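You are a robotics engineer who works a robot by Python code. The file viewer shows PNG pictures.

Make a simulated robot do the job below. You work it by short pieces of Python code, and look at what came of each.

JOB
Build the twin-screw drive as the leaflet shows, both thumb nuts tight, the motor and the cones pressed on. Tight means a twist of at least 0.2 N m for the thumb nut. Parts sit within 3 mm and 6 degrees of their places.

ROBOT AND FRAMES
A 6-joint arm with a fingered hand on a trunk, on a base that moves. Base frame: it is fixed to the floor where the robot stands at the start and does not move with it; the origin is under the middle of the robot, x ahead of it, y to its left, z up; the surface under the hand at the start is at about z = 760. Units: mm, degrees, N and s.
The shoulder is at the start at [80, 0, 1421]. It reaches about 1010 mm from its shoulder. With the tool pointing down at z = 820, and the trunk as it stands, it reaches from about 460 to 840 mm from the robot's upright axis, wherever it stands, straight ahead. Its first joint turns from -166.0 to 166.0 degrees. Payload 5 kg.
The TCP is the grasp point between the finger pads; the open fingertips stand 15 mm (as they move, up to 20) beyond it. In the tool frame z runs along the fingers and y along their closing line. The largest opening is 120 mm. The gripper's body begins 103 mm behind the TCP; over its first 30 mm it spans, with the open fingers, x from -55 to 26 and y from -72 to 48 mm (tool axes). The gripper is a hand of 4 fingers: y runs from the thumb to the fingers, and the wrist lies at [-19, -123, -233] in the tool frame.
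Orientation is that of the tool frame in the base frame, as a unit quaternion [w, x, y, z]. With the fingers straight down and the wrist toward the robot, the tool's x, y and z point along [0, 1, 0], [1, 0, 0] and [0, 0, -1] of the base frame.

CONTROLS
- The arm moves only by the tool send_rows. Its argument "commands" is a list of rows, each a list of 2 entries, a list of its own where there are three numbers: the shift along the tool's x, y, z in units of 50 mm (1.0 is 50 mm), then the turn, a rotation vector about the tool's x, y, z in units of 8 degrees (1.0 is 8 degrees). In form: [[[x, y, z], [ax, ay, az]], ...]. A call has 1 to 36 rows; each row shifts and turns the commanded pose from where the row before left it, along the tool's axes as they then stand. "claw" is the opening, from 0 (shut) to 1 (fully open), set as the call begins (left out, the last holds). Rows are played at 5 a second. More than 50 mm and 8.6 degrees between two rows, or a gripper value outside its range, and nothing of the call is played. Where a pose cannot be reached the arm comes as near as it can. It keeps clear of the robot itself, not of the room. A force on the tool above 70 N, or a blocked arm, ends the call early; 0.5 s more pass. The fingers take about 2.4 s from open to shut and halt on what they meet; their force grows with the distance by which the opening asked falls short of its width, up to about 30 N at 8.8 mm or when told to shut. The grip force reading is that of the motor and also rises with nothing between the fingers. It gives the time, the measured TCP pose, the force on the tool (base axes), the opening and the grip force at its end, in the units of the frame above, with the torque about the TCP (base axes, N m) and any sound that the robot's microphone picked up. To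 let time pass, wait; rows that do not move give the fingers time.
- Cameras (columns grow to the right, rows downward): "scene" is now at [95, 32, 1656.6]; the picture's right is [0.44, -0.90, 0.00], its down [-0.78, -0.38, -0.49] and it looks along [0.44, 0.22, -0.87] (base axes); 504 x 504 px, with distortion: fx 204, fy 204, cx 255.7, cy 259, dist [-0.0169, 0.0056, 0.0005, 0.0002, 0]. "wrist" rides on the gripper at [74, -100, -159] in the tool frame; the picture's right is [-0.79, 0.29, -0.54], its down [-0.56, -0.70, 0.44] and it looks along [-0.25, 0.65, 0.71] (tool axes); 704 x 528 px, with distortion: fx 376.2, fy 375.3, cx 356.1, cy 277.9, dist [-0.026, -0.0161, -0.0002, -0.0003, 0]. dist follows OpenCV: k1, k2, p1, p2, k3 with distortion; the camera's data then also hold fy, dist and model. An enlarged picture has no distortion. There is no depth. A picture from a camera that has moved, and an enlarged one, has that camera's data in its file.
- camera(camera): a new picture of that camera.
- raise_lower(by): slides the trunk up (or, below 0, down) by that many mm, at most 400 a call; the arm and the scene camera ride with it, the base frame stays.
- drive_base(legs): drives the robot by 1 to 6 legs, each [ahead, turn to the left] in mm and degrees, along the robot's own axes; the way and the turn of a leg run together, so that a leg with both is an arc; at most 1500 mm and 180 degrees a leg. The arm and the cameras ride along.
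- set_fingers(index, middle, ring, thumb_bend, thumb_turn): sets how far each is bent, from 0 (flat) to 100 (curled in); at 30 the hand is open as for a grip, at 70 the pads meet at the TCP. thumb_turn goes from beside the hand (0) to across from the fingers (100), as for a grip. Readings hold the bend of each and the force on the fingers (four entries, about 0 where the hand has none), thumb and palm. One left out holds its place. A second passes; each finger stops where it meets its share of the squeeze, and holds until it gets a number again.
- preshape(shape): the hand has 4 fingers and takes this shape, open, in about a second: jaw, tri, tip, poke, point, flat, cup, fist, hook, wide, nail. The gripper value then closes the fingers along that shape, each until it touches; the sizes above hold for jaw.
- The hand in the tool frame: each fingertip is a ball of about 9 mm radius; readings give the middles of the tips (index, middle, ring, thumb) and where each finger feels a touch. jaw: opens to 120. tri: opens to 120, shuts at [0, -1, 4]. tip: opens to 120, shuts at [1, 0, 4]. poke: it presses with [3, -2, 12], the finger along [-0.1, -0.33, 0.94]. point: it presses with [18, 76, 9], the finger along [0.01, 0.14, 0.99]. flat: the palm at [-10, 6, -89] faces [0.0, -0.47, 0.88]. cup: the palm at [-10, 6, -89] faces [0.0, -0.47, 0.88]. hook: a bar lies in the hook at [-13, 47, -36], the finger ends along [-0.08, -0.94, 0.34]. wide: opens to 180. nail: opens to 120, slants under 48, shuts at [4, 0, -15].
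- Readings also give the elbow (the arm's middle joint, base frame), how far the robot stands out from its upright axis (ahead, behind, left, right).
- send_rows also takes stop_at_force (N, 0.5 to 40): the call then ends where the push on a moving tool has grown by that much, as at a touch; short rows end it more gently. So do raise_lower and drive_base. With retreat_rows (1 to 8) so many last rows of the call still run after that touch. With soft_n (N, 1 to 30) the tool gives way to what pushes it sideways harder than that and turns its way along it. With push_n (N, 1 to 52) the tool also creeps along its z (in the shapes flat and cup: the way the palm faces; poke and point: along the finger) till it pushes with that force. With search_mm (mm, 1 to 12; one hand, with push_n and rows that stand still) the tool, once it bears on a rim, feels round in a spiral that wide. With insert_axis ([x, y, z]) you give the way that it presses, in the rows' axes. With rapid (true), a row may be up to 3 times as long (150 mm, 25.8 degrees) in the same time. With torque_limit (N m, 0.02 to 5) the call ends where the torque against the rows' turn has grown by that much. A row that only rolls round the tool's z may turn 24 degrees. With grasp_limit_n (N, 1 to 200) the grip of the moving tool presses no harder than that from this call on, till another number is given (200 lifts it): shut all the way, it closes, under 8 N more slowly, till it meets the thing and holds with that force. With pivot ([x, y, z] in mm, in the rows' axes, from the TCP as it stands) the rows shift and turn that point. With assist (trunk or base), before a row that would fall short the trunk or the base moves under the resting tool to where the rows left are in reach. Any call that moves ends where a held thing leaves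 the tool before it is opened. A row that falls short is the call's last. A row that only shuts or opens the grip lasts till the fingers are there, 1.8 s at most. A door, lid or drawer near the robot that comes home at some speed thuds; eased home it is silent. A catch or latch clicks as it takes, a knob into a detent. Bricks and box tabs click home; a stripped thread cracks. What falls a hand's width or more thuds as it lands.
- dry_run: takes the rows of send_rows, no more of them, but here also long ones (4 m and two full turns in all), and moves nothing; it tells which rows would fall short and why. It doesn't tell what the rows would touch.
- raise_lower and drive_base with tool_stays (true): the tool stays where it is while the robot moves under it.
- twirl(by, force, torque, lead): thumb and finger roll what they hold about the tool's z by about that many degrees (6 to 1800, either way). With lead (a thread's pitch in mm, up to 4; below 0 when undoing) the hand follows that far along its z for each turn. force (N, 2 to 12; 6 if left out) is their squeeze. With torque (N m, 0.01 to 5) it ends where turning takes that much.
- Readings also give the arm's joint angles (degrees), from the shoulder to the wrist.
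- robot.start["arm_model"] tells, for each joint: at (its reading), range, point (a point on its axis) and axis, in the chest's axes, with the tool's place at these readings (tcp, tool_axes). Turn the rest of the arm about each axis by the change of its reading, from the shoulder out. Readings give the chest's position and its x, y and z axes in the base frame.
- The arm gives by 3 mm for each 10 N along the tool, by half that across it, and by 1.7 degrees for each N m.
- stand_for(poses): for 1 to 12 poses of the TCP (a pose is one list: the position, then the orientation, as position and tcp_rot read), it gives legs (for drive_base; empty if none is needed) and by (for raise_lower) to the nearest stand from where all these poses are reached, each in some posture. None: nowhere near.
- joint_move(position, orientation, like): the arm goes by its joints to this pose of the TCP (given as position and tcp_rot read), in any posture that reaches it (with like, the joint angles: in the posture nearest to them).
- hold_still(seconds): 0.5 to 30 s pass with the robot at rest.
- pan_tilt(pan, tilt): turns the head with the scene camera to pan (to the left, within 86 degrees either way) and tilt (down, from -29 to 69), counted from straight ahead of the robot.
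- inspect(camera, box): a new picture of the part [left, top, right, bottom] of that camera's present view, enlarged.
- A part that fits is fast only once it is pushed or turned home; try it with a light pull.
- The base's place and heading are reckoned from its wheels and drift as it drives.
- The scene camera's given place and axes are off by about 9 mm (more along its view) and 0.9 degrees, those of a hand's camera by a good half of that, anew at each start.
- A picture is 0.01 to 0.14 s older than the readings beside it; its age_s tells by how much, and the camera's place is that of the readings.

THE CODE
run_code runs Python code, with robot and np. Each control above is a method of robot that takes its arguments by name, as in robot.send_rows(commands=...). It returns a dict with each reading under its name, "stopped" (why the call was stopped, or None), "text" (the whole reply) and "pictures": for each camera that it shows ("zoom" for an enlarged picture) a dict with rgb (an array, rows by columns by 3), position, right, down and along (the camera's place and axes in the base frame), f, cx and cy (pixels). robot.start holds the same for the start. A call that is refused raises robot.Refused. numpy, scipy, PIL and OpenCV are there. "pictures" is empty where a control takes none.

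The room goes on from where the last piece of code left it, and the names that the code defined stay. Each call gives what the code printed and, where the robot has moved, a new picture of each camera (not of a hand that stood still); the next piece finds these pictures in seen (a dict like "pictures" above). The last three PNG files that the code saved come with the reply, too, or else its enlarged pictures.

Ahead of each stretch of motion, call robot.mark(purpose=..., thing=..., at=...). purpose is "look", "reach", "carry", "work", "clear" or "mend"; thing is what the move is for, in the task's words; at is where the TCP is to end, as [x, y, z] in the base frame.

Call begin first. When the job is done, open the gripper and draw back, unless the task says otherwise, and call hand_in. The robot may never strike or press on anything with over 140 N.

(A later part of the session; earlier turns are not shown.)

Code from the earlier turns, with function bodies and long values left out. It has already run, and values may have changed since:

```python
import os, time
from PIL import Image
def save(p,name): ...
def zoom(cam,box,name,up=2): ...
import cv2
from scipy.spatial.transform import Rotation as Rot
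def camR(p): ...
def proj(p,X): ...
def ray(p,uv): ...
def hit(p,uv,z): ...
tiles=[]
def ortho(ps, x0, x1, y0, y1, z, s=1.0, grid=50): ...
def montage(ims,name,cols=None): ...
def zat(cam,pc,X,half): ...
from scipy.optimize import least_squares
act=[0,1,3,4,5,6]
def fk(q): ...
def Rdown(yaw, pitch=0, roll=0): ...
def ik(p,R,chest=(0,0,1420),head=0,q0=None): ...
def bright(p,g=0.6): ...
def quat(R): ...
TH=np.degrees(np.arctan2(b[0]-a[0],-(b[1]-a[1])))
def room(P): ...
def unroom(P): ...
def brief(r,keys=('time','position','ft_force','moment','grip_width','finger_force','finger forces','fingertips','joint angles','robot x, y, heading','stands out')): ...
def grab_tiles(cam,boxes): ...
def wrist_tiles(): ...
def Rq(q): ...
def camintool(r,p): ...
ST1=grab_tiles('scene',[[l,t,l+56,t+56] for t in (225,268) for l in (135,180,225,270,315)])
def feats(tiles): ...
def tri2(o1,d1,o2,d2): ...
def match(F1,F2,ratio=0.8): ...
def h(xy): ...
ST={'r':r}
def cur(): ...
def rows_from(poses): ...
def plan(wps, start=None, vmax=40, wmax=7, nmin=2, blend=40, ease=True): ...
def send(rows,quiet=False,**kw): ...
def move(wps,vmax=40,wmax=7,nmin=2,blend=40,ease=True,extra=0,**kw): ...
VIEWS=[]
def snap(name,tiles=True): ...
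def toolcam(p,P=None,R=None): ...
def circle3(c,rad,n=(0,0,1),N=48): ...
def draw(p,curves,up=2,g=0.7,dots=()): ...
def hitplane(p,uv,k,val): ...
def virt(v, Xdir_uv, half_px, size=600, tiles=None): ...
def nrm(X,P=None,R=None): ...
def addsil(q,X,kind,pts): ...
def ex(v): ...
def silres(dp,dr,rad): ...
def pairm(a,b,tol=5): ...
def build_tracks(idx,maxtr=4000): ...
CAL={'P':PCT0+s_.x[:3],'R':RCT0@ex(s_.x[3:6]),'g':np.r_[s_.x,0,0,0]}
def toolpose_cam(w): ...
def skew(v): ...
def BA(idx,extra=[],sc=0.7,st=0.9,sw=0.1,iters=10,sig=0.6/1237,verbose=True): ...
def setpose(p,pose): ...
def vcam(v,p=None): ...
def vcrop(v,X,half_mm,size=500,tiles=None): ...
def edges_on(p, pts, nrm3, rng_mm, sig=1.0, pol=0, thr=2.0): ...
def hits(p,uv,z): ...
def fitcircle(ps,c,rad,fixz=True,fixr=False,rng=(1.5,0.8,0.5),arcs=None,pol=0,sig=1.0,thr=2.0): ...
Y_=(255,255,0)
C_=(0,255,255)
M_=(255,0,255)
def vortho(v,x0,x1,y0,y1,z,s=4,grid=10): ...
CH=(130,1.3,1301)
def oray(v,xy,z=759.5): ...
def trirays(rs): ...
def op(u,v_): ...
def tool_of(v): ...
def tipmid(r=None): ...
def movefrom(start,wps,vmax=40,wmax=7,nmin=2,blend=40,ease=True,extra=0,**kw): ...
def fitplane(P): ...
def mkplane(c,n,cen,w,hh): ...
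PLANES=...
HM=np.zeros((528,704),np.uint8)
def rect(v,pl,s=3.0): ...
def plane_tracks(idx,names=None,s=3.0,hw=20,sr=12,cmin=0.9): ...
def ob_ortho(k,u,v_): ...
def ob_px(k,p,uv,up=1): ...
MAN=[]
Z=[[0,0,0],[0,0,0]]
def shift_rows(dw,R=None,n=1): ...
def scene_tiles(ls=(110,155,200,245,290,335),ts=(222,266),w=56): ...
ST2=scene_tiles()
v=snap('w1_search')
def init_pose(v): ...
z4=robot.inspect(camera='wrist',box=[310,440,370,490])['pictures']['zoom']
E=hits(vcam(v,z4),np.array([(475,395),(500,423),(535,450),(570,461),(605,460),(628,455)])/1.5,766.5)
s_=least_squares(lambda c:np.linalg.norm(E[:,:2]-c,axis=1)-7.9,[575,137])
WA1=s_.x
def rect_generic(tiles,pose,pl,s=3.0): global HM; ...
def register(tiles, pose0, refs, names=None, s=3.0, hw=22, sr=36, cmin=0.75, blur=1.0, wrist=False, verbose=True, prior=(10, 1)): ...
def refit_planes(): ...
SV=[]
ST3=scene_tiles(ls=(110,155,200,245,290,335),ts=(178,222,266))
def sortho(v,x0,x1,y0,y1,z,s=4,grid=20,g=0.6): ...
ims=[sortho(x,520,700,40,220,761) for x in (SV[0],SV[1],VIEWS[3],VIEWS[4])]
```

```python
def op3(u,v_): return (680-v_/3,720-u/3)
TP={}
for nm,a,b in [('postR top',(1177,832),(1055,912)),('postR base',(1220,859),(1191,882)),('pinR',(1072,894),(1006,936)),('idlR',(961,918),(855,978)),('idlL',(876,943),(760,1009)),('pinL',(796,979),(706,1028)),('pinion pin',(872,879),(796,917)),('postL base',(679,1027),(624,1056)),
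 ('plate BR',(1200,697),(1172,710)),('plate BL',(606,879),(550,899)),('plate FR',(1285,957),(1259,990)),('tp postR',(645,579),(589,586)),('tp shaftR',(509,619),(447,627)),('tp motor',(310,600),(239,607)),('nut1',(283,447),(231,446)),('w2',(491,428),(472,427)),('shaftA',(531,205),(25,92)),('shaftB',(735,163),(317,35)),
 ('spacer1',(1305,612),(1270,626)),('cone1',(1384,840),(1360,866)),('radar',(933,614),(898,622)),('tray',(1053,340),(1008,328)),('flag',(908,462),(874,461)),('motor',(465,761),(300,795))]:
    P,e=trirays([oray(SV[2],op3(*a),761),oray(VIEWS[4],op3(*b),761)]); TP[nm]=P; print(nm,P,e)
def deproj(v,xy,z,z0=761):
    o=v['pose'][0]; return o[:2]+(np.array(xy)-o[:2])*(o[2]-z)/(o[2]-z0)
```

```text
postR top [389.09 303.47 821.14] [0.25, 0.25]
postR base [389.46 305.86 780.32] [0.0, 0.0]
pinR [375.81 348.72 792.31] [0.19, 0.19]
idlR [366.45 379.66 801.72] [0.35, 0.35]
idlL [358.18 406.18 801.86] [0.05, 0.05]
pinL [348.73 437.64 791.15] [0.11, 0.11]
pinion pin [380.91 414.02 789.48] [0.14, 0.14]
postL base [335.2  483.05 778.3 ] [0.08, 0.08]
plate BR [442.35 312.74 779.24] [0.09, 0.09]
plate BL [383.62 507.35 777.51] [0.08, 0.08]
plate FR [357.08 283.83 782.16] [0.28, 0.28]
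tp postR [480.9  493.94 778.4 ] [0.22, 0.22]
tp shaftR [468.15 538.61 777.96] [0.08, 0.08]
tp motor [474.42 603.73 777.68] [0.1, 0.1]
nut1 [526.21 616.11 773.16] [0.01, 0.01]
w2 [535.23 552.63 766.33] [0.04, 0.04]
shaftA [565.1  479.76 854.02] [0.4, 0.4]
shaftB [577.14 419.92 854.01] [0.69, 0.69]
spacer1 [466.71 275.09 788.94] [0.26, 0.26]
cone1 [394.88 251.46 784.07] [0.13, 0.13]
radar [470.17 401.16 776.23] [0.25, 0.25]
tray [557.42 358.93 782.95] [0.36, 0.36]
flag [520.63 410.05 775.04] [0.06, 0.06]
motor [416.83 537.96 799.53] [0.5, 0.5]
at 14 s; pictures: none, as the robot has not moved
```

```python
ZT=760.7
OB={}
def cyl(n,xy,r,top,bot=ZT): OB[n]=('c',np.array(xy[:2],float),r,top,bot)
def box(n,xy,yaw,hx,hy,top,bot=ZT): OB[n]=('b',np.array(xy[:2],float),yaw,hx,hy,top,bot)
def box_c(n,cs,top):
    cs=np.array(cs); a=(cs[1]-cs[0]+cs[2]-cs[3])/2; b=(cs[3]-cs[0]+cs[2]-cs[1])/2; box(n,cs.mean(0),np.degrees(np.arctan2(a[1],a[0])),np.linalg.norm(a)/2,np.linalg.norm(b)/2,top)
dA=lambda u,v_,z:deproj(SV[2],op3(u,v_),z)
dB=lambda u,v_,z:deproj(SV[0],(1000-v_/2.5,200-u/2.5),z)
box_c('base',[dA(*p,779) for p in ((1222,690),(1302,952),(678,1158),(590,884))],779)
for n,t in (('pinR',791),('idlR',801),('idlL',801),('pinL',791),('pinion pin',790)): cyl(n,TP[n],3,t)
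cyl('postR',TP['postR base'],3,820); cyl('postL',TP['postL base'],3,820)
box_c('top',[dA(*p,778) for p in ((648,452),(697,614),(82,802),(29,633))],778)
cyl('nut1',TP['nut1'],13,773); cyl('nut2',dA(451,1041,773),13,773); cyl('w2',TP['w2'],8,767); cyl('w3',dA(194,875,767),8,767)
cyl('idler1',dA(370,831,783),17.5,769); cyl('idler1h',dA(370,831,783),7,783); cyl('motor',TP['motor'],15,802)
for n in ('shaftA','shaftB'): cyl(n,TP[n],3,854); cyl(n+'g',TP[n],21,769); cyl(n+'h',TP[n],7,783)
box_c('tray',[dA(*p,783) for p in ((1045,335),(1225,250),(1345,485),(1165,588))],783)
cyl('flag',TP['flag'],13,775); cyl('radar',TP['radar'],15,776); cyl('dome2',dA(1042,214,775),8,783)
cyl('spacer1',TP['spacer1'],7,789); cyl('cone1',TP['cone1'],7,784); cyl('sleeve1',(355,238),6,801)
box_c('yard1',[dA(*p,782) for p in ((160,1003),(190,995),(345,1290),(315,1296))],785); cyl('yard1h',dA(252,1147,785),12,787)
cyl('sleeve2',(569.5,261.7),6,801); cyl('dome1',(533,230.6),8,783); cyl('tower1',(602,184),13,789); box('plat1',(594,205),16,12,14,783)
cyl('tower2',dA(1366,124,785),13,789); box('plat2',dA(1320,145,780),16,12,14,783)
c_=unroom([room([495.3,241.9])[0]-70,room([495.3,241.9])[1]-165]); box('bplate',c_,TH,70,165,777)
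c_=unroom([room([507,172.8])[0]-60,room([495.3,241.9])[1]-165]); box('bdeck',c_,TH,60,155,795); box('btenon',c_,TH,15,120,803)
for n,ps in (('boat1',((236,1058),(332,1015),(345,1055),(246,1092))),('boat2',((402,995),(512,972),(518,1013),(408,1036)))): box_c(n,[dB(*p,770) for p in ps],771)
cyl('cab1',dB(295,1044,775),5,776)
cyl('propR',dB(174,837,782),7,783); cyl('propRb',dB(174,837,782),25,771); cyl('propG',dB(905,335,782),7,783); cyl('propGb',dB(905,335,782),25,771)
cyl('spacer2',dB(360,716,789),7,789); cyl('flag2',dB(464,714,775),13,775); cyl('yard2h',dB(485,814,787),12,787)
box_c('yard2',[dB(*p,780) for p in ((297,860),(670,768),(673,782),(300,874))],787)
cyl('cone2',dB(763,714,762),7,784); cyl('spire',dB(847,654,762),9,802); cyl('mast',dB(1062,585,762),7,922); cyl('mastb',dB(1062,585,762),20,805)
cyl('w4',dB(920,214,767),8,767); cyl('pinion',dB(891,113,762),12,775); cyl('pinionh',dB(891,113,762),6,797); cyl('idler2',dB(777,180,765),17.5,769); cyl('idler2h',dB(777,180,765),7,783)
cyl('gun',dB(607,965,765),10,785); cyl('funnel',dB(746,905,770),23,785); cyl('house1',dB(920,840,765),30,812); cyl('house2',dB(1135,790,765),40,795); cyl('house3',dB(875,1075,765),33,805)
box('house4',dB(1135,1010,770),12,24,55,795); box('house5',dB(1150,1200,770),16,32,75,795)
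LEAF=[(714,-326,100,146,258),(714,136,557,146,258)]  # x' foot, y' range, run, rise
def sdf(P,skip=()):
    P=np.atleast_2d(P); out={}
    for n,o in OB.items():
        if n in skip: continue
        if o[0]=='c': dh=np.linalg.norm(P[:,:2]-o[1],axis=1)-o[2]; top,bot=o[3],o[4]
        else:
            a=np.radians(o[2]); L=abs((P[:,:2]-o[1])@np.array([[np.cos(a),-np.sin(a)],[np.sin(a),np.cos(a)]]))-[o[3],o[4]]
            dh=np.linalg.norm(np.maximum(L,0),axis=1)+np.minimum(L.max(1),0); top,bot=o[5],o[6]
        dz=np.maximum(P[:,2]-top,bot-P[:,2]); out[n]=np.hypot(np.maximum(dh,0),np.maximum(dz,0))+np.minimum(np.maximum(dh,dz),0)
    c,s=np.cos(np.radians(TH)),np.sin(np.radians(TH)); xr=P[:,0]*c+P[:,1]*s; yr=-P[:,0]*s+P[:,1]*c
    for k,(x0,y0,y1,run,rise) in enumerate(LEAF):
        L=np.hypot(run,rise); u=((xr-x0)*run+(P[:,2]-ZT)*rise)/L; w=(-(xr-x0)*rise+(P[:,2]-ZT)*run)/L
        out['leaf%d'%k]=np.sqrt((u-np.clip(u,0,L))**2+np.maximum(abs(w+1.5)-1.5,0)**2+(yr-np.clip(yr,y0,y1))**2)
    out['wall']=WALL-xr
    return out
WALL=922
def caps(a,b,r0,r1=None,n=5):
    t=np.linspace(0,1,n)[:,None]; return np.c_[np.array(a)*(1-t)+np.array(b)*t,r0*(1-t)+(r0 if r1 is None else r1)*t]
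def hand(shape,w):
    if shape=='nail':
        ti=np.array([3.6,w/2+9,-15.2]); tt=np.array([3,-w/2-11,-17]); dip=ti+[.3,16,-7]; pip=np.array([6,ti[1]*.75+38,-42]); ip=tt+[0,-27.5,-14]; mcp=[0,-59,-71]
    else:
        ti=np.array([.5,w/2+9,4]); tt=np.array([0,-w/2-10,3]); u=np.clip(w/120,0,1)
        dip=ti+[0.5,12-14*u,-11-3*u]; pip=np.array([4,38+22*u,-28-9*u]); ip=tt+[0,-17+16*u,-25-5*u]; mcp=[0,-42-20*u,-66]
    S=[caps(ti,dip,9),caps(dip,pip,9.5,11),caps(pip,(8,50,-77),11),caps(tt,ip,10.4,13),caps(ip,mcp,13,14),caps(mcp,(0,-45,-110),16,22),
       caps((-11.7,-4.5,-56),(-12,4.5,-36),9,10),caps((-12,4.5,-36),(-13,30,-38),10,11),caps((-13,30,-38),(-14,52,-77),11),
       caps((-33.6,-8.7,-65.8),(-34,1,-46),9,10),caps((-34,1,-46),(-35,27,-44),10,11),caps((-35,27,-44),(-36,48,-80),11)]
    for x in (9,-15,-39): S.append(caps((x,36,-92),(x,-45,-138),20,22))
    S+=[caps((-19,-55,-150),(-19,-90,-190),42,45,3),caps((74-7,-97,-159),(74-7,-97,-159),21,n=1),caps((60,-97,-160),(10,-85,-170),12,14,4)]
    return np.vstack(S)
def clearance(p,R,shape,w,skip=(),arm=True,top=3,q0=None,chest=None):
    S=hand(shape,w); P=S[:,:3]@R.T+p; rad=S[:,3]; info=''
    if arm:
        q,e,pts=ik(p,R,CH if chest is None else chest,q0=q0)
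        ax=np.cross(pts[5]-pts[3],pts[6]-pts[5]); ax/=np.linalg.norm(ax)
        A=np.vstack([caps(pts[3],pts[5],55,45,10),caps(pts[5]-ax*30,pts[5]+ax*30,55,n=3),caps(pts[1],pts[3],60,n=6)]); P=np.vstack([P,A[:,:3]]); rad=np.r_[rad,A[:,3]]
        info=f"q={q.round(0)[act]} err={e:.0f}"
    D=sdf(P,skip); res=sorted(((float((d-rad).min()),n,int((d-rad).argmin())) for n,d in D.items()))[:top]
    return [(n,round(d,1),k) for d,n,k in res],info
for yaw in (16,30,40,45,50,55,60,70,90,106):
    R=Rdown(yaw); p=np.r_[WA1,753.5]-R@[3.3,-1,0]; print(yaw,*clearance(p,R,'nail',24))
print({k:OB[k][1] for k in ('w3','w4','idler1','idler2','pinion','propG','propR','spacer2','cone2','nut2','mast')}, OB['base'],OB['top'])
```

```text
16 [('bdeck', -11.0, 21), ('bplate', -7.3, 18), ('propRb', 11.9, 6)] q=[-18. -15. 126.  -1. -75.   2.] err=0
30 [('bdeck', -9.3, 21), ('bplate', -6.5, 18), ('tower1', 0.1, 8)] q=[-12. -13. 125.  11. -77. -17.] err=0
40 [('tower1', -8.3, 8), ('bdeck', -6.3, 21), ('bplate', -5.5, 19)] q=[ -8. -11. 123.  19. -80. -30.] err=0
45 [('tower1', -10.7, 7), ('bplate', -5.1, 19), ('bdeck', -4.2, 21)] q=[ -7. -10. 122.  22. -82. -35.] err=0
50 [('tower1', -13.6, 7), ('bplate', -4.2, 19), ('bdeck', -1.8, 21)] q=[ -5.  -9. 121.  25. -85. -41.] err=0
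55 [('tower1', -13.6, 7), ('bplate', -2.6, 19), ('boat1', 0.2, 17)] q=[ -4.  -8. 120.  28. -87. -46.] err=0
60 [('tower1', -13.6, 7), ('boat1', -1.9, 17), ('bplate', -0.5, 19)] q=[ -3.  -6. 119.  30. -90. -50.] err=0
70 [('tower1', -9.0, 8), ('boat1', -4.6, 17), ('plat1', -3.4, 7)] q=[ -2.  -3. 116.  34. -95. -59.] err=0
90 [('boat1', -6.2, 16), ('cab1', -4.1, 19), ('tower1', -4.0, 39)] q=[  -2.    3.  109.   39. -106.  -75.] err=0
106 [('tower1', -2.5, 54), ('boat1', -0.2, 16), ('cab1', 0.8, 19)] q=[  -4.    7.  104.   40. -114.  -87.] err=0
{'w3': array([387.07, 650.39]), 'w4': array([ 908.86, -166.84]), 'idler1': array([397.94, 580.21]), 'idler2': array([ 924.25, -110.28]), 'pinion': array([ 953.83, -156.22]), 'propG': array([ 847.75, -158.08]), 'propR': array([651.62, 127.52]), 'spacer2': array([693.99,  54.47]), 'cone2': array([ 713.7 , -105.08]), 'nut2': array([331.31, 561.1 ]), 'mast': array([ 765.24, -224.54])} ('b', array([369.55, 394.96]), np.float64(-162.5972958686437), np.float64(45.73456261567543), np.float64(107.32428136714475), 779, 760.7) ('b', array([466.19, 585.9 ]), np.float64(-162.87294677874186), np.float64(28.237417712768316), np.float64(105.00501178372794), 778, 760.7)
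at 14 s; pictures: none, as the robot has not moved
```

```python
for yaw in (0,-10,-20,-30,-35,-40,-45,-50):
    R=Rdown(yaw); p=np.r_[WA1,753.5]-R@[3.3,-1,0]; print(yaw,*clearance(p,R,'nail',24))
for n in ('pinR','idlR','idlL','pinL'):
  for yaw in (-10,0,16,35,50,65):
    R=Rdown(yaw); p=np.r_[TP[n][:2],753.5+18.5+1]-R@[3.3,-1,0]; print(n,yaw,*clearance(p,R,'nail',22,skip=(n,'base'),top=2))
```

```text
0 [('bdeck', -9.2, 21), ('bplate', -6.2, 18), ('propRb', 6.2, 6)] q=[-25. -14. 126. -15. -78.  24.] err=0
-10 [('bdeck', -6.1, 21), ('bplate', -5.4, 19), ('propRb', 5.3, 6)] q=[-30. -13. 125. -23. -82.  37.] err=0
-20 [('bplate', -3.6, 19), ('bdeck', -1.6, 21), ('propRb', 6.6, 6)] q=[-33. -11. 123. -29. -88.  48.] err=0
-30 [('bplate', 0.5, 19), ('bdeck', 4.2, 21), ('propRb', 9.9, 6)] q=[-36.  -9. 121. -33. -94.  58.] err=0
-35 [('bplate', 3.3, 19), ('bdeck', 7.5, 21), ('cab1', 11.0, 54)] q=[-37.  -8. 120. -35. -98.  62.] err=0
-40 [('bplate', 6.5, 19), ('bdeck', 11.0, 22), ('cab1', 11.2, 54)] q=[ -38.   -6.  119.  -37. -101.   67.] err=0
-45 [('bplate', 9.9, 19), ('boat1', 10.8, 38), ('cab1', 12.0, 54)] q=[ -38.   -5.  117.  -38. -104.   71.] err=0
-50 [('boat1', 10.0, 38), ('bdeck', 11.0, 49), ('cab1', 13.2, 39)] q=[ -39.   -3.  116.  -39. -107.   75.] err=0
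pinR -10 [('postR', -11.9, 53), ('idlR', 16.4, 15)] q=[ -83.   -2.  118.  -40. -112.   76.] err=0
pinR 0 [('postR', -8.3, 52), ('idlR', 19.9, 15)] q=[ -82.   -5.  121.  -38. -106.   68.] err=0
pinR 16 [('postR', -5.3, 49), ('idlR', 25.1, 15)] q=[-79.  -9. 125. -33. -96.  54.] err=0
pinR 35 [('postR', 2.1, 48), ('idlR', 20.3, 0)] q=[-73. -13. 128. -22. -85.  34.] err=0
pinR 50 [('postR', 10.8, 47), ('idlR', 15.0, 0)] q=[-66. -14. 129. -10. -79.  15.] err=0
pinR 65 [('idlR', 9.2, 1), ('postR', 15.5, 17)] q=[-59. -14. 129.   3. -78.  -5.] err=0
idlR -10 [('pinR', 11.1, 36), ('idlL', 12.9, 15)] q=[ -85.    2.  113.  -41. -113.   78.] err=0
idlR 0 [('pinR', 12.1, 36), ('idlL', 16.3, 15)] q=[ -84.   -1.  116.  -39. -107.   70.] err=0
idlR 16 [('pinR', 13.3, 34), ('pinion pin', 16.7, 1)] q=[-82.  -5. 121. -34. -97.  56.] err=0
idlR 35 [('pinion pin', 7.7, 2), ('pinR', 16.1, 34)] q=[-76.  -9. 125. -24. -87.  37.] err=0
idlR 50 [('pinion pin', -0.5, 3), ('idlL', 11.9, 0)] q=[-71. -11. 126. -12. -81.  19.] err=0
idlR 65 [('pinion pin', -5.3, 3), ('idlL', 6.4, 0)] q=[-64. -10. 126.   1. -79.  -1.] err=0
idlL -10 [('pinion pin', -0.6, 0), ('idlR', 0.3, 36)] q=[ -87.    6.  109.  -41. -113.   80.] err=0
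idlL 0 [('pinion pin', -4.3, 0), ('idlR', 1.7, 34)] q=[ -86.    3.  112.  -39. -108.   71.] err=0
idlL 16 [('pinion pin', -9.0, 1), ('idlR', 3.1, 34)] q=[-84.  -1. 117. -34. -98.  57.] err=0
idlL 35 [('pinion pin', -4.8, 0), ('idlR', 6.9, 34)] q=[-79.  -5. 121. -25. -88.  39.] err=0
idlL 50 [('pinion pin', 0.7, 0), ('idlR', 10.5, 15)] q=[-74.  -7. 123. -14. -82.  21.] err=0
idlL 65 [('idlR', 5.0, 15), ('pinion pin', 6.1, 0)] q=[-68.  -7. 123.  -2. -79.   2.] err=0
pinL -10 [('idlL', 3.7, 37), ('pinion pin', 6.7, 5)] q=[ -88.   10.  103.  -40. -113.   81.] err=0
pinL 0 [('idlL', 5.4, 36), ('pinion pin', 10.5, 39)] q=[ -88.    7.  107.  -39. -108.   73.] err=0
pinL 16 [('idlL', 7.2, 34), ('pinion pin', 13.3, 38)] q=[-86.   3. 112. -35. -99.  59.] err=0
pinL 35 [('idlL', 11.0, 49), ('pinion pin', 17.2, 36)] q=[-82.  -1. 117. -26. -89.  41.] err=0
pinL 50 [('idlL', 13.9, 15), ('pinion pin', 18.4, 51)] q=[-77.  -3. 119. -16. -82.  24.] err=0
pinL 65 [('idlL', 7.8, 16), ('postL', 18.0, 6)] q=[-71.  -4. 120.  -4. -79.   6.] err=0
at 14 s; pictures: none, as the robot has not moved
```

```python
def pathclear(poses,shape,w,skip=(),arm=True):
    worst=None; q=np.array(ST['r']['joint angles']); qs=[]
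    for p,R in poses:
        if arm: q,e,_=ik(p,R,CH,q0=q); qs.append(np.r_[q,e])
        c,_=clearance(p,R,shape,w,skip,arm,1,q0=q)
        if worst is None or c[0][1]<worst[0][1]: worst=(c[0],p.round(0))
    if arm: qs=np.array(qs); print('rows',len(poses)-1,'worst',worst,'ikerr',qs[:,7].max().round(1),'q5 min',qs[:,5].min().round(0),'q3 max',qs[:,3].max().round(0),'max dq',abs(np.diff(qs[:,:7],axis=0)).max().round(0))
    else: print(worst)
def go(wps,shape,w,start=None,skip=(),dry=False,vmax=40,wmax=8,nmin=2,blend=30,ease=True,extra=0,**kw):
    poses=plan(wps,start,vmax,wmax,nmin,blend,ease); pathclear(poses,shape,w,skip)
    if dry: return
    rows=rows_from(poses)+[Z]*extra; assert len(rows)<=36,len(rows)
    return send(rows,**kw)
Rg=Rdown(-40); tgt=np.r_[WA1,768]-Rg@[3.3,-1,0]
robot.mark(purpose='reach',thing='first washer',at=[float(tgt[0]),float(tgt[1]),754])
r=go([(tgt+[0,0,40],Rdown(-35)),(tgt,Rg)],'nail',24,start=tool_of(VIEWS[-1]),claw=26/120)
v=snap('w1_low2'); init_pose(v)
def toolzoom(box=(315,290,415,400)):
    z=robot.inspect(camera='wrist',box=list(box))['pictures']['zoom']; return toolcam(z,CAL['P'],CAL['R'])
zt=toolzoom(); p_,R_=tool_of(v); c=R_.T@(np.r_[WA1,766.7]-p_); print(c,tipmid())
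Image.fromarray(draw(zt,[(circle3(c,8),Y_)],1.5,0.5)).save('a.png')
```

```text
rows 16 worst (('bdeck', 13.5, 19), array([572., 135., 768.])) ikerr 0.0 q5 min -105.0 q3 max 138.0 max dq 9.0
stopped: None | time=18.2 position=[572.4, 134.0, 767.0] ft_force=[0.3, 0.2, 0.4] moment=[0.01, 0.0, 0.01] grip_width=25.5 finger_force=0.1 finger forces=[0.0, 0.0, 0.1, 0.0, 0.0, 0.0] fingertips=[[3.4, 22.3, -14.2], [-11.7, -4.1, -55.4], [-33.6, -8.7, -65.8], [2.6, -23.1, -16.0]] joint angles=[-37.3, -5.6, 0.0, 120.5, -37.0, -102.5, 64.8] robot x, y, heading=[132.3, 2.3, -0.0] stands out=[508.0, 296.0, 338.0, 338.0]
[ 4.51 -1.69  0.46] [  3.   -0.4 -15.1]
at 18 s; pictures: scene, wrist, a.png
```

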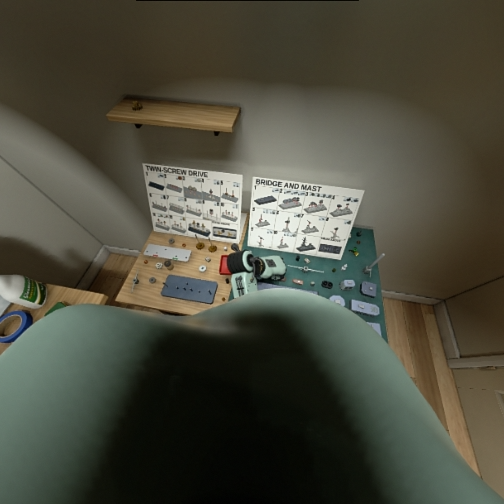

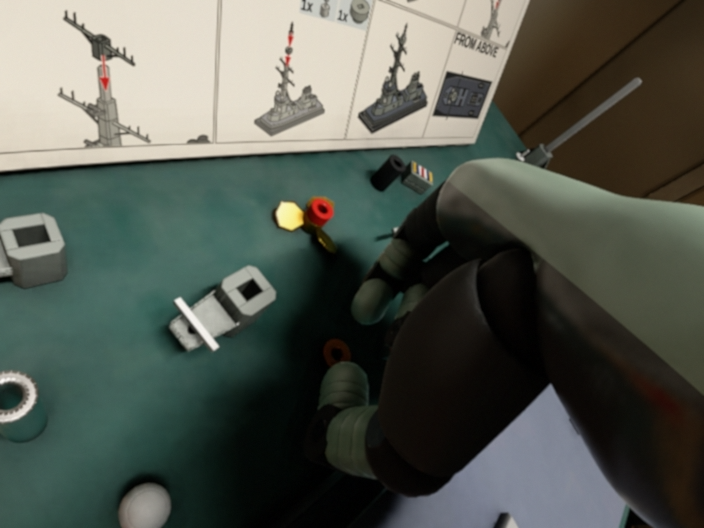

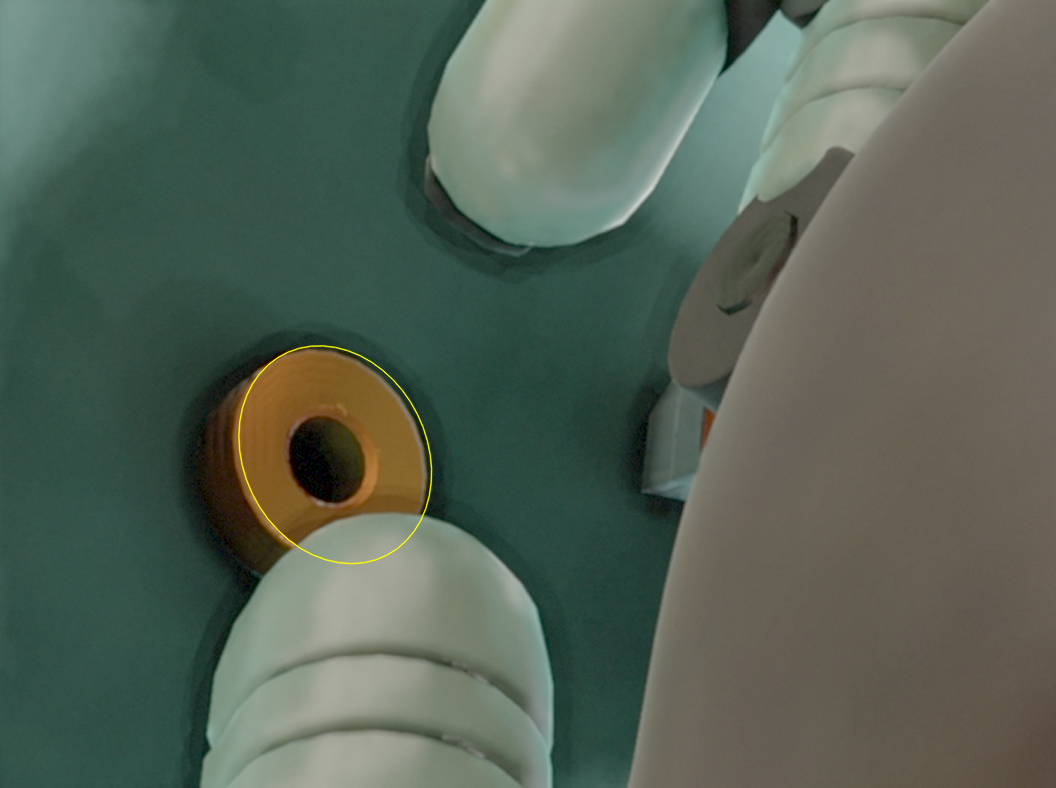

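```python
def trow(d,n=1): return [[(np.array(d,float)/50/n).round(5).tolist(),[0,0,0]]]*n
r=send(trow([1.5,-1.0,11],3),stop_at_force=3)
r=send([Z]*4,push_n=3)
r=send([Z]*8,claw=0,grasp_limit_n=5,push_n=3)
zt=toolzoom(); Image.fromarray(draw(zt,[(circle3([3.5,-.8,-12.5],8),Y_)],1.5,0.5)).save('a.png')
```

```text
stopped: None | time=19.1 position=[571.9, 135.1, 754.7] ft_force=[1.1, -0.1, 0.7] moment=[0.01, 0.01, -0.02] grip_width=25.5 finger_force=0.1 finger forces=[0.0, 0.0, 0.0, 0.0, 0.0, 0.1] fingertips=[[3.4, 22.3, -14.2], [-11.7, -4.1, -55.4], [-33.6, -8.7, -65.8], [2.6, -23.1, -16.0]] joint angles=[-37.6, -6.0, 0.0, 118.8, -36.8, -101.1, 66.2] robot x, y, heading=[132.3, 2.3, -0.0] stands out=[507.0, 296.0, 338.0, 338.0]
stopped: None | time=20.1 position=[571.7, 135.8, 753.5] ft_force=[0.1, 1.2, 1.2] moment=[0.03, -0.01, -0.01] grip_width=26.0 finger_force=0.0 finger forces=[1.8, 0.0, 0.0, 0.0, 0.0, 0.1] fingertips=[[3.7, 21.9, -14.8], [-11.7, -4.1, -55.4], [-33.6, -8.7, -65.8], [2.6, -23.1, -16.0]] joint angles=[-37.6, -6.1, 0.0, 118.7, -36.8, -100.7, 66.4] robot x, y, heading=[132.3, 2.3, -0.0] stands out=[508.0, 296.0, 338.0, 338.0]
stopped: None | time=22.5 position=[572.7, 135.6, 754.3] ft_force=[0.9, 1.2, 2.6] moment=[0.01, 0.01, 0.01] grip_width=10.0 finger_force=5.5 finger forces=[4.9, 0.0, 0.1, 0.0, 5.2, 0.0] fingertips=[[5.1, 13.1, -15.2], [-11.0, -3.4, -67.2], [-32.4, -5.7, -75.5], [3.3, -17.4, -17.5]] joint angles=[-37.6, -6.1, 0.0, 118.7, -36.7, -100.8, 66.4] robot x, y, heading=[132.3, 2.3, -0.0] stands out=[502.0, 296.0, 338.0, 338.0]
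at 23 s; pictures: scene, wrist, a.png
```

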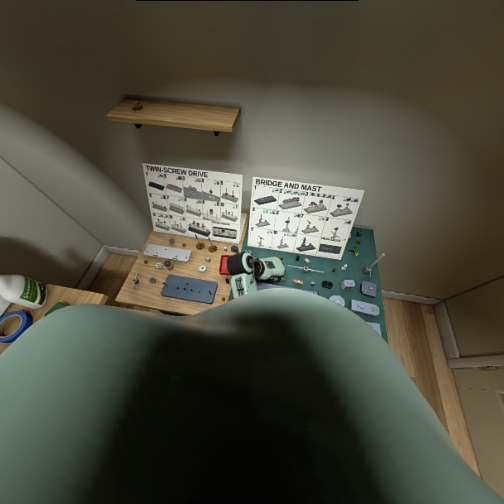

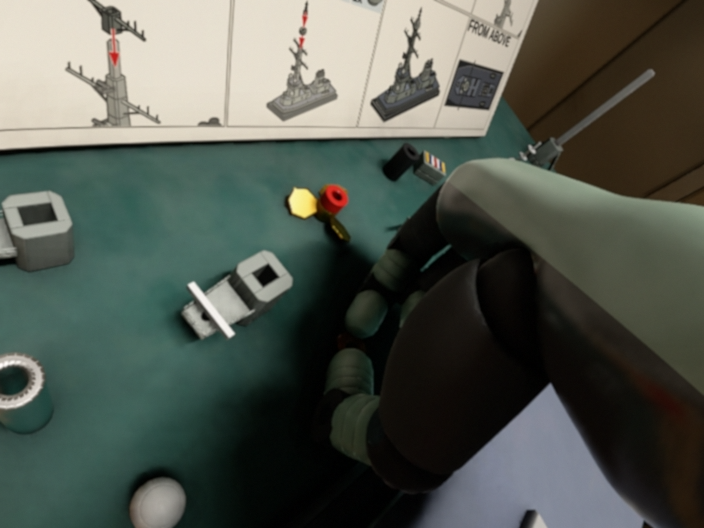

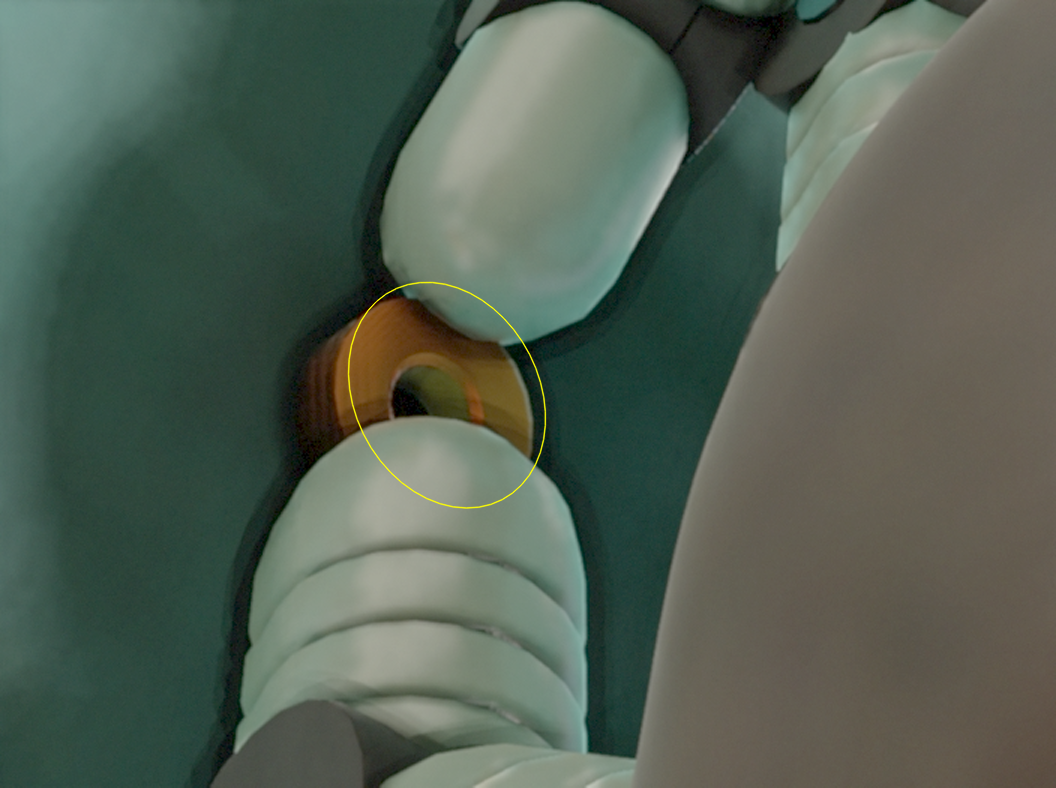

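```python
print(fitcircle([zt],[4,-2,-12.6],7.9,fixr=True,rng=(1.2,0.6)))
ZG=zt
robot.mark(purpose='carry',thing='first washer to the right outer pin',at=[377,346,775])
r=send(trow([0,0,-32],4))
zt=toolzoom(); c,rad,q_=fitcircle([zt],[4,-2,-12.2],7.9,fixr=True,rng=(1.2,0.6)); print(c,q_)
Image.fromarray(draw(zt,[(circle3(c,8),Y_),(circle3(c,3.3),C_),(circle3(c+[0,0,6],8),M_)],1.5,0.5)).save('a.png')
```

```text
(array([  4.14,  -2.37, -12.6 ]), 7.9, (np.float64(0.08), 42))
stopped: None | time=23.7 position=[571.0, 136.6, 784.6] ft_force=[0.4, 0.5, 0.4] moment=[-0.02, -0.02, 0.0] grip_width=9.6 finger_force=4.9 finger forces=[3.7, 0.0, 0.0, 0.0, 3.9, 0.0] fingertips=[[4.8, 12.1, -15.2], [-11.0, -3.4, -67.2], [-32.4, -5.7, -75.5], [3.3, -17.4, -17.5]] joint angles=[-37.7, -4.7, 0.0, 122.7, -37.5, -105.2, 63.1] robot x, y, heading=[132.3, 2.3, -0.0] stands out=[501.0, 296.0, 338.0, 338.0]
[  4.92  -3.61 -12.2 ] (np.float64(0.12), 33)
at 24 s; pictures: scene, wrist, a.png
```

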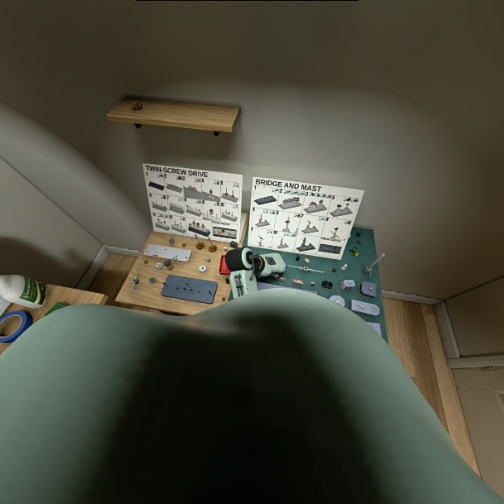

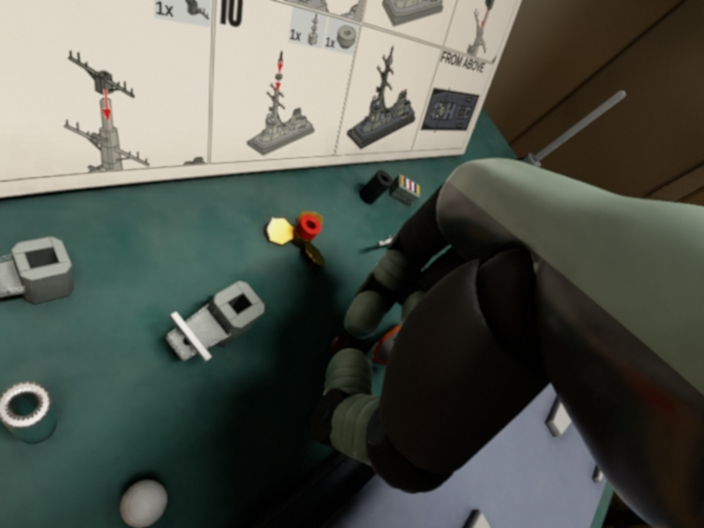

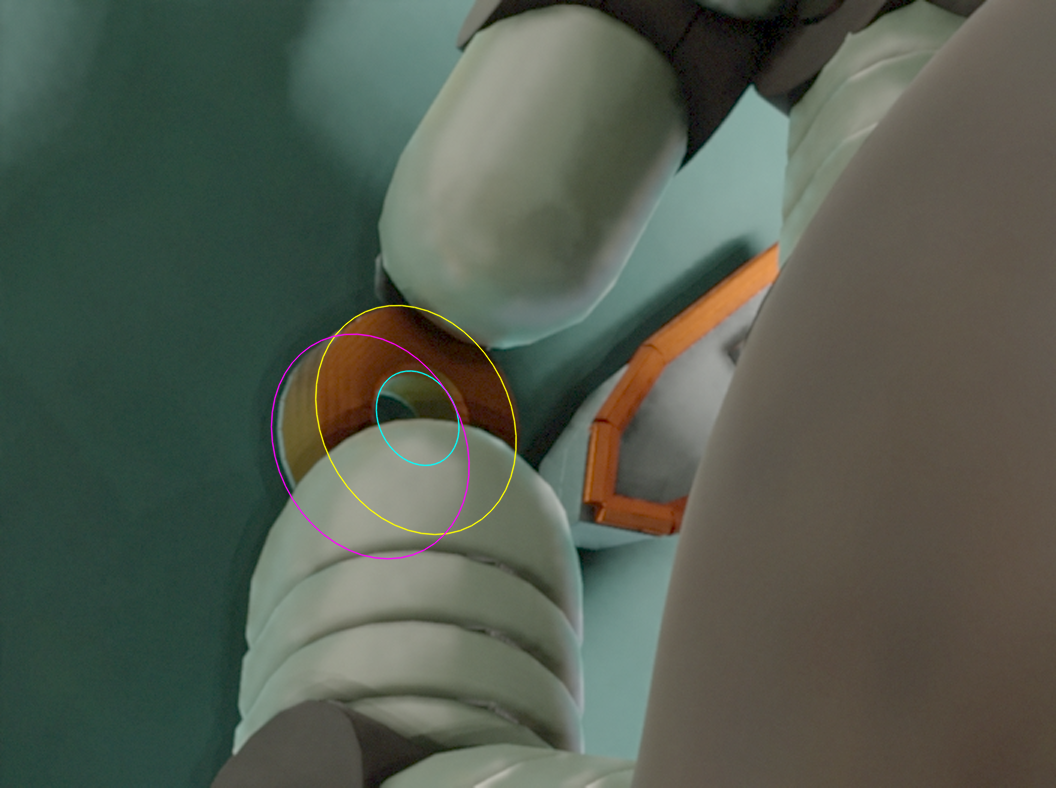

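```python
ZH=zt
r=robot.hold_still(seconds=1.0); ST['r']=r; brief(r)
zt=toolzoom(); c,rad,q_=fitcircle([zt],[4.9,-3.6,-12.2],7.9,fixr=True,rng=(1.2,0.6)); print(c,q_)
za=toolzoom((325,318,385,378)); zs=robot.inspect(camera='scene',box=[250,255,290,295])['pictures']['zoom']
Image.fromarray(draw(za,[],1.5,0.45)).save('a.png')
```

```text
stopped: None | time=24.7 position=[571.1, 136.7, 784.5] ft_force=[0.4, 0.2, -0.5] moment=[0.0, 0.02, -0.01] grip_width=9.6 finger_force=5.4 finger forces=[3.8, 0.1, 0.0, 0.0, 4.0, 0.0] fingertips=[[4.8, 12.1, -15.2], [-11.0, -3.4, -67.2], [-32.4, -5.7, -75.5], [3.3, -17.4, -17.5]] joint angles=[-37.7, -4.7, 0.0, 122.7, -37.5, -105.2, 63.1] robot x, y, heading=[132.3, 2.3, -0.0] stands out=[501.0, 296.0, 338.0, 338.0]
[  4.94  -3.72 -12.2 ] (np.float64(0.1), 33)
at 25 s; pictures: scene, wrist, a.png
```

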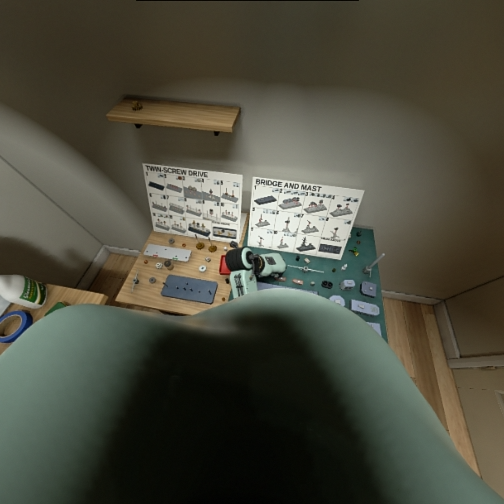

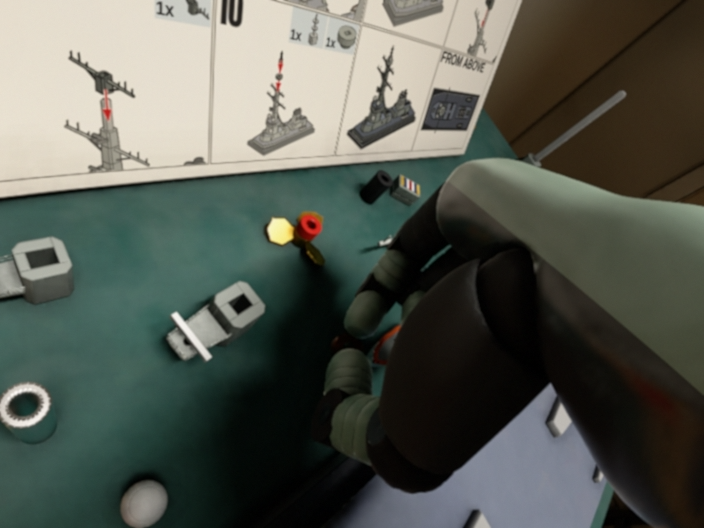

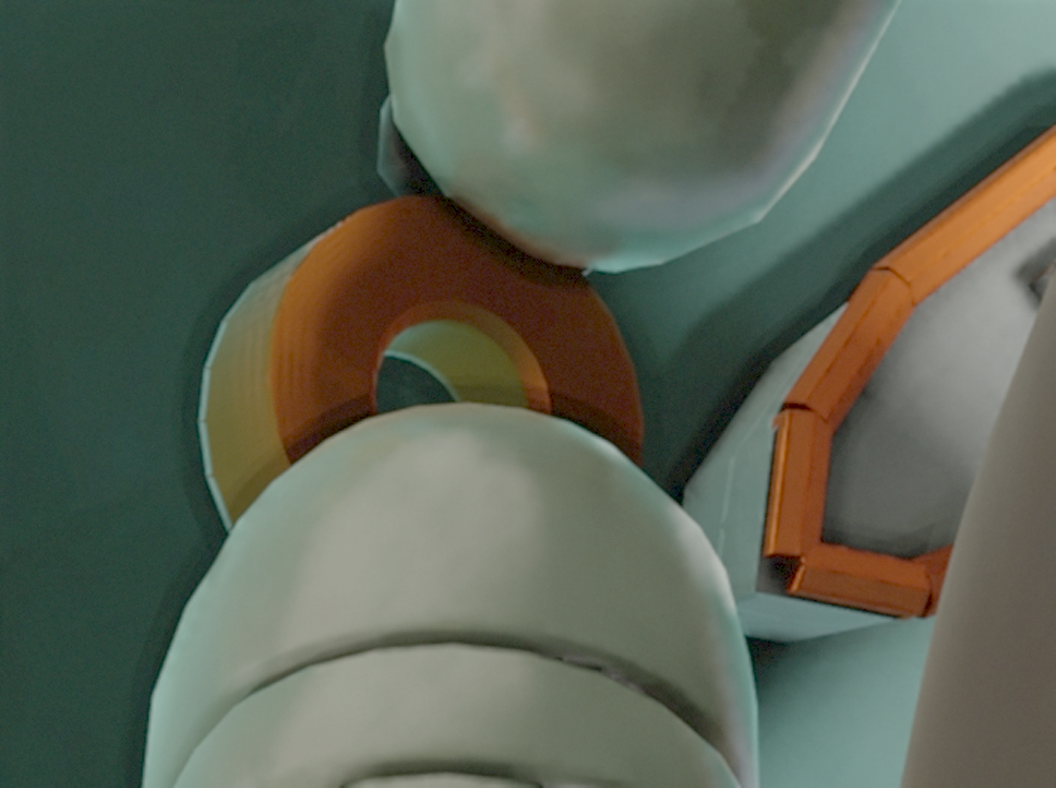

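```python
del OB['pinR']; cyl('pinR',TP['pinR'],3,791)
Rg=Rdown(50); tgt=np.r_[TP['pinR'][:2],815]-Rg@[4.2,-2.5,0]
p0,R0=cur()
wps=[(p0+[-15,10,50],Rdown(-32)),((p0+tgt)/2+[10,10,45],Rdown(10)),(tgt+[10,-5,28],Rdown(46)),(tgt,Rg)]
poses=plan(wps,None,35,7,blend=30); pathclear(poses,'nail',12)
print(robot.dry_run(commands=rows_from(poses))['text'])
r=send(rows_from(poses))
v=snap('w1_over'); init_pose(v); zt=toolzoom()
Image.fromarray(draw(zt,[],1.5,0.5)).save('a.png')
```

```text
rows 16 worst (('bdeck', 22.5, 19), array([571., 137., 784.])) ikerr 0.0 q5 min -109.0 q3 max 139.0 max dq 5.0
every row is in reach
fingertips at the last pose, as now bent (base frame): [[386.0, 360.0, 832.0], [389.0, 338.0, 884.0], [404.0, 321.0, 892.0], [369.0, 336.0, 834.0]]
stopped: None | time=28.3 position=[381.9, 347.0, 817.5] ft_force=[-0.2, -0.4, -0.5] moment=[-0.02, 0.01, -0.05] grip_width=9.5 finger_force=5.2 finger forces=[3.7, 0.1, 0.1, 0.1, 3.7, 0.0] fingertips=[[4.8, 12.1, -15.2], [-11.0, -3.4, -67.2], [-32.4, -5.7, -75.5], [3.3, -17.4, -17.5]] joint angles=[-65.5, -11.5, 0.0, 134.8, -9.2, -87.1, 13.1] robot x, y, heading=[132.3, 2.3, -0.0] stands out=[322.0, 296.0, 404.0, 338.0]
at 28 s; pictures: scene, wrist, a.png
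```

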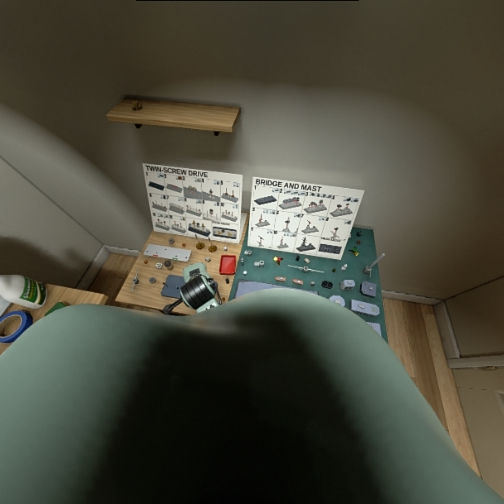

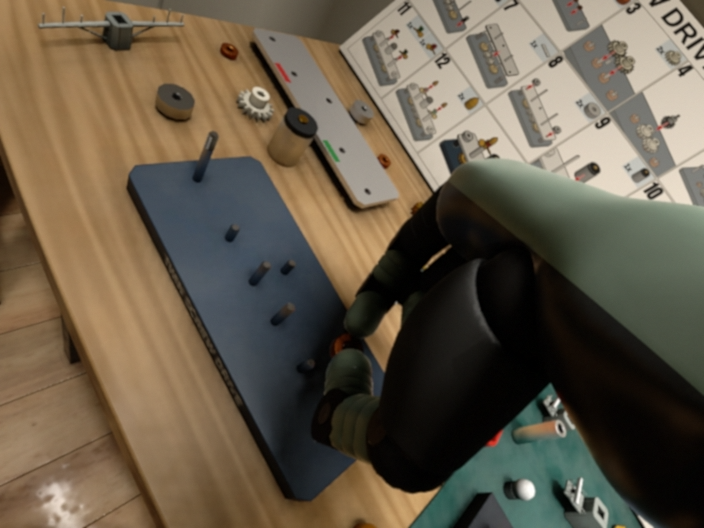

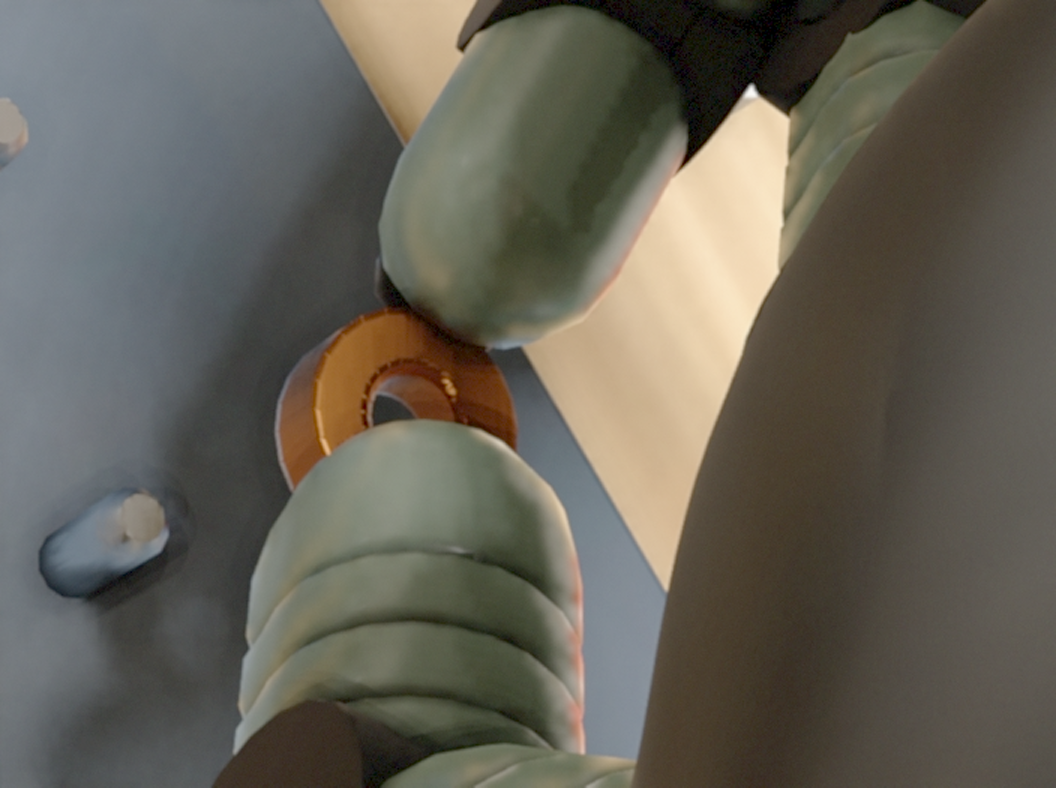

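```python
t0=time.time()
IDX=[0,1,2,3,4,5,6]
PT=plane_tracks(IDX,cmin=0.8,sr=14); BA(IDX,PT+MAN); refit_planes()
PT=plane_tracks(IDX,cmin=0.8,sr=8); BA(IDX,PT+MAN); refit_planes(); print(time.time()-t0)
for sv in SV:
    sv['pose']=register(sv['tiles'],sv['pose'],[1,4,5,6],sr=12); T=sv['tiles']
    print(sv['name'],sv['pose'][0]-T[0]['position'],np.degrees(Rot.from_matrix(camR(T[0]).T@sv['pose'][1]).as_rotvec()))
ims=[]
for vv in (VIEWS[6],VIEWS[4],SV[2]):
    for n in ('pinR','idlR','idlL','pinL','pinion pin'):
        q=vcrop(vv,TP[n]-[0,0,4],14,300); ims.append(draw(q,[(circle3(TP[n],2),Y_)],1,0.5))
montage(ims,'a.png',5)
```

```text
leaf1 145; leaf2 53; wood 57; green 22; tracks 2250 good 1909 median err px 0.1203416229855364
g [-6.49  3.25  0.72 -0.1   0.1   0.12  8.87 10.29 -0.17  0.96 -1.91]
sd [0.44 0.42 0.73 0.09 0.08 0.1  0.28 0.24 0.37 0.38 0.41]
v1 1190 [-0.48  0.46 -0.43 -0.75 -0.51 -0.06 -0.03  0.05 -0.05]
v2 1266 [-0.14  0.69 -0.36 -0.78 -0.31 -0.15 -0.   -0.07 -0.05]
w1_above 837 [ 0.09 -0.02  0.92  0.91 -0.39 -0.15  0.09  0.02  0.05]
w1_low 287 [ 0.52  0.28 -0.35 -0.58 -0.74 -0.42  0.    0.02  0.04]
w1_search 674 [ 1.13 -0.17  0.19 -0.62  0.26  0.44  0.02 -0.02 -0.11]
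w1_low2 287 [ 0.47  0.24 -0.27 -0.45 -0.8   0.16 -0.05  0.03  0.06]
w1_over 321 [ 0.01  0.01  0.71 -0.37  0.   -0.5  -0.03  0.    0.03]
table z 761.4316891713393 48 761.7620737499267 6
leaf1 151; leaf2 53; wood 43; green 13; tracks 2233 good 1897 median err px 0.12090905317948346
g [-6.43  3.22  0.71 -0.1   0.11  0.11  8.86 10.29 -0.17  0.96 -1.91]
sd [0.44 0.42 0.73 0.09 0.08 0.1  0.28 0.24 0.37 0.38 0.41]
v1 1187 [-0.48  0.48 -0.46 -0.76 -0.48 -0.09 -0.03  0.05 -0.05]
v2 1257 [-0.13  0.69 -0.35 -0.78 -0.31 -0.13 -0.01 -0.07 -0.05]
w1_above 833 [ 0.13 -0.01  0.95  0.95 -0.38 -0.12  0.08  0.02  0.05]
w1_low 286 [ 0.52  0.27 -0.39 -0.58 -0.74 -0.46  0.01  0.02  0.05]
w1_search 666 [ 1.13 -0.18  0.18 -0.62  0.24  0.43  0.02 -0.02 -0.1 ]
w1_low2 283 [ 0.45  0.24 -0.22 -0.47 -0.79  0.21 -0.05  0.03  0.04]
w1_over 323 [-0.01  0.01  0.7  -0.4   0.   -0.52 -0.02  0.    0.03]
table z 761.4454423606201 44 761.7022837342429 6
59.84064269065857
reg n 213 inl 184 med 0.13 [ 4.83 14.13  3.3  -0.52  0.55 -0.  ]
s0 [ -8.5  -11.28  10.1 ] [ 0.41 -0.08 -0.11]
reg n 242 inl 216 med 0.1 [-4.85  9.76  2.05 -0.06  0.66 -0.05]
s1 [ -8.47 -11.18  11.03] [ 0.34 -0.04 -0.09]
reg n 213 inl 179 med 0.11 [-5.47 12.84  4.51 -0.19  0.89  0.02]
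s2 [ -6.45 -10.49  12.48] [ 0.2  -0.06 -0.09]
reg n 298 inl 267 med 0.11 [-2.24  7.47  1.47 -0.12  0.51  0.02]
s3 [ -6.91 -10.92  11.76] [ 0.25 -0.07 -0.1 ]
at 28 s; pictures: a.png
```

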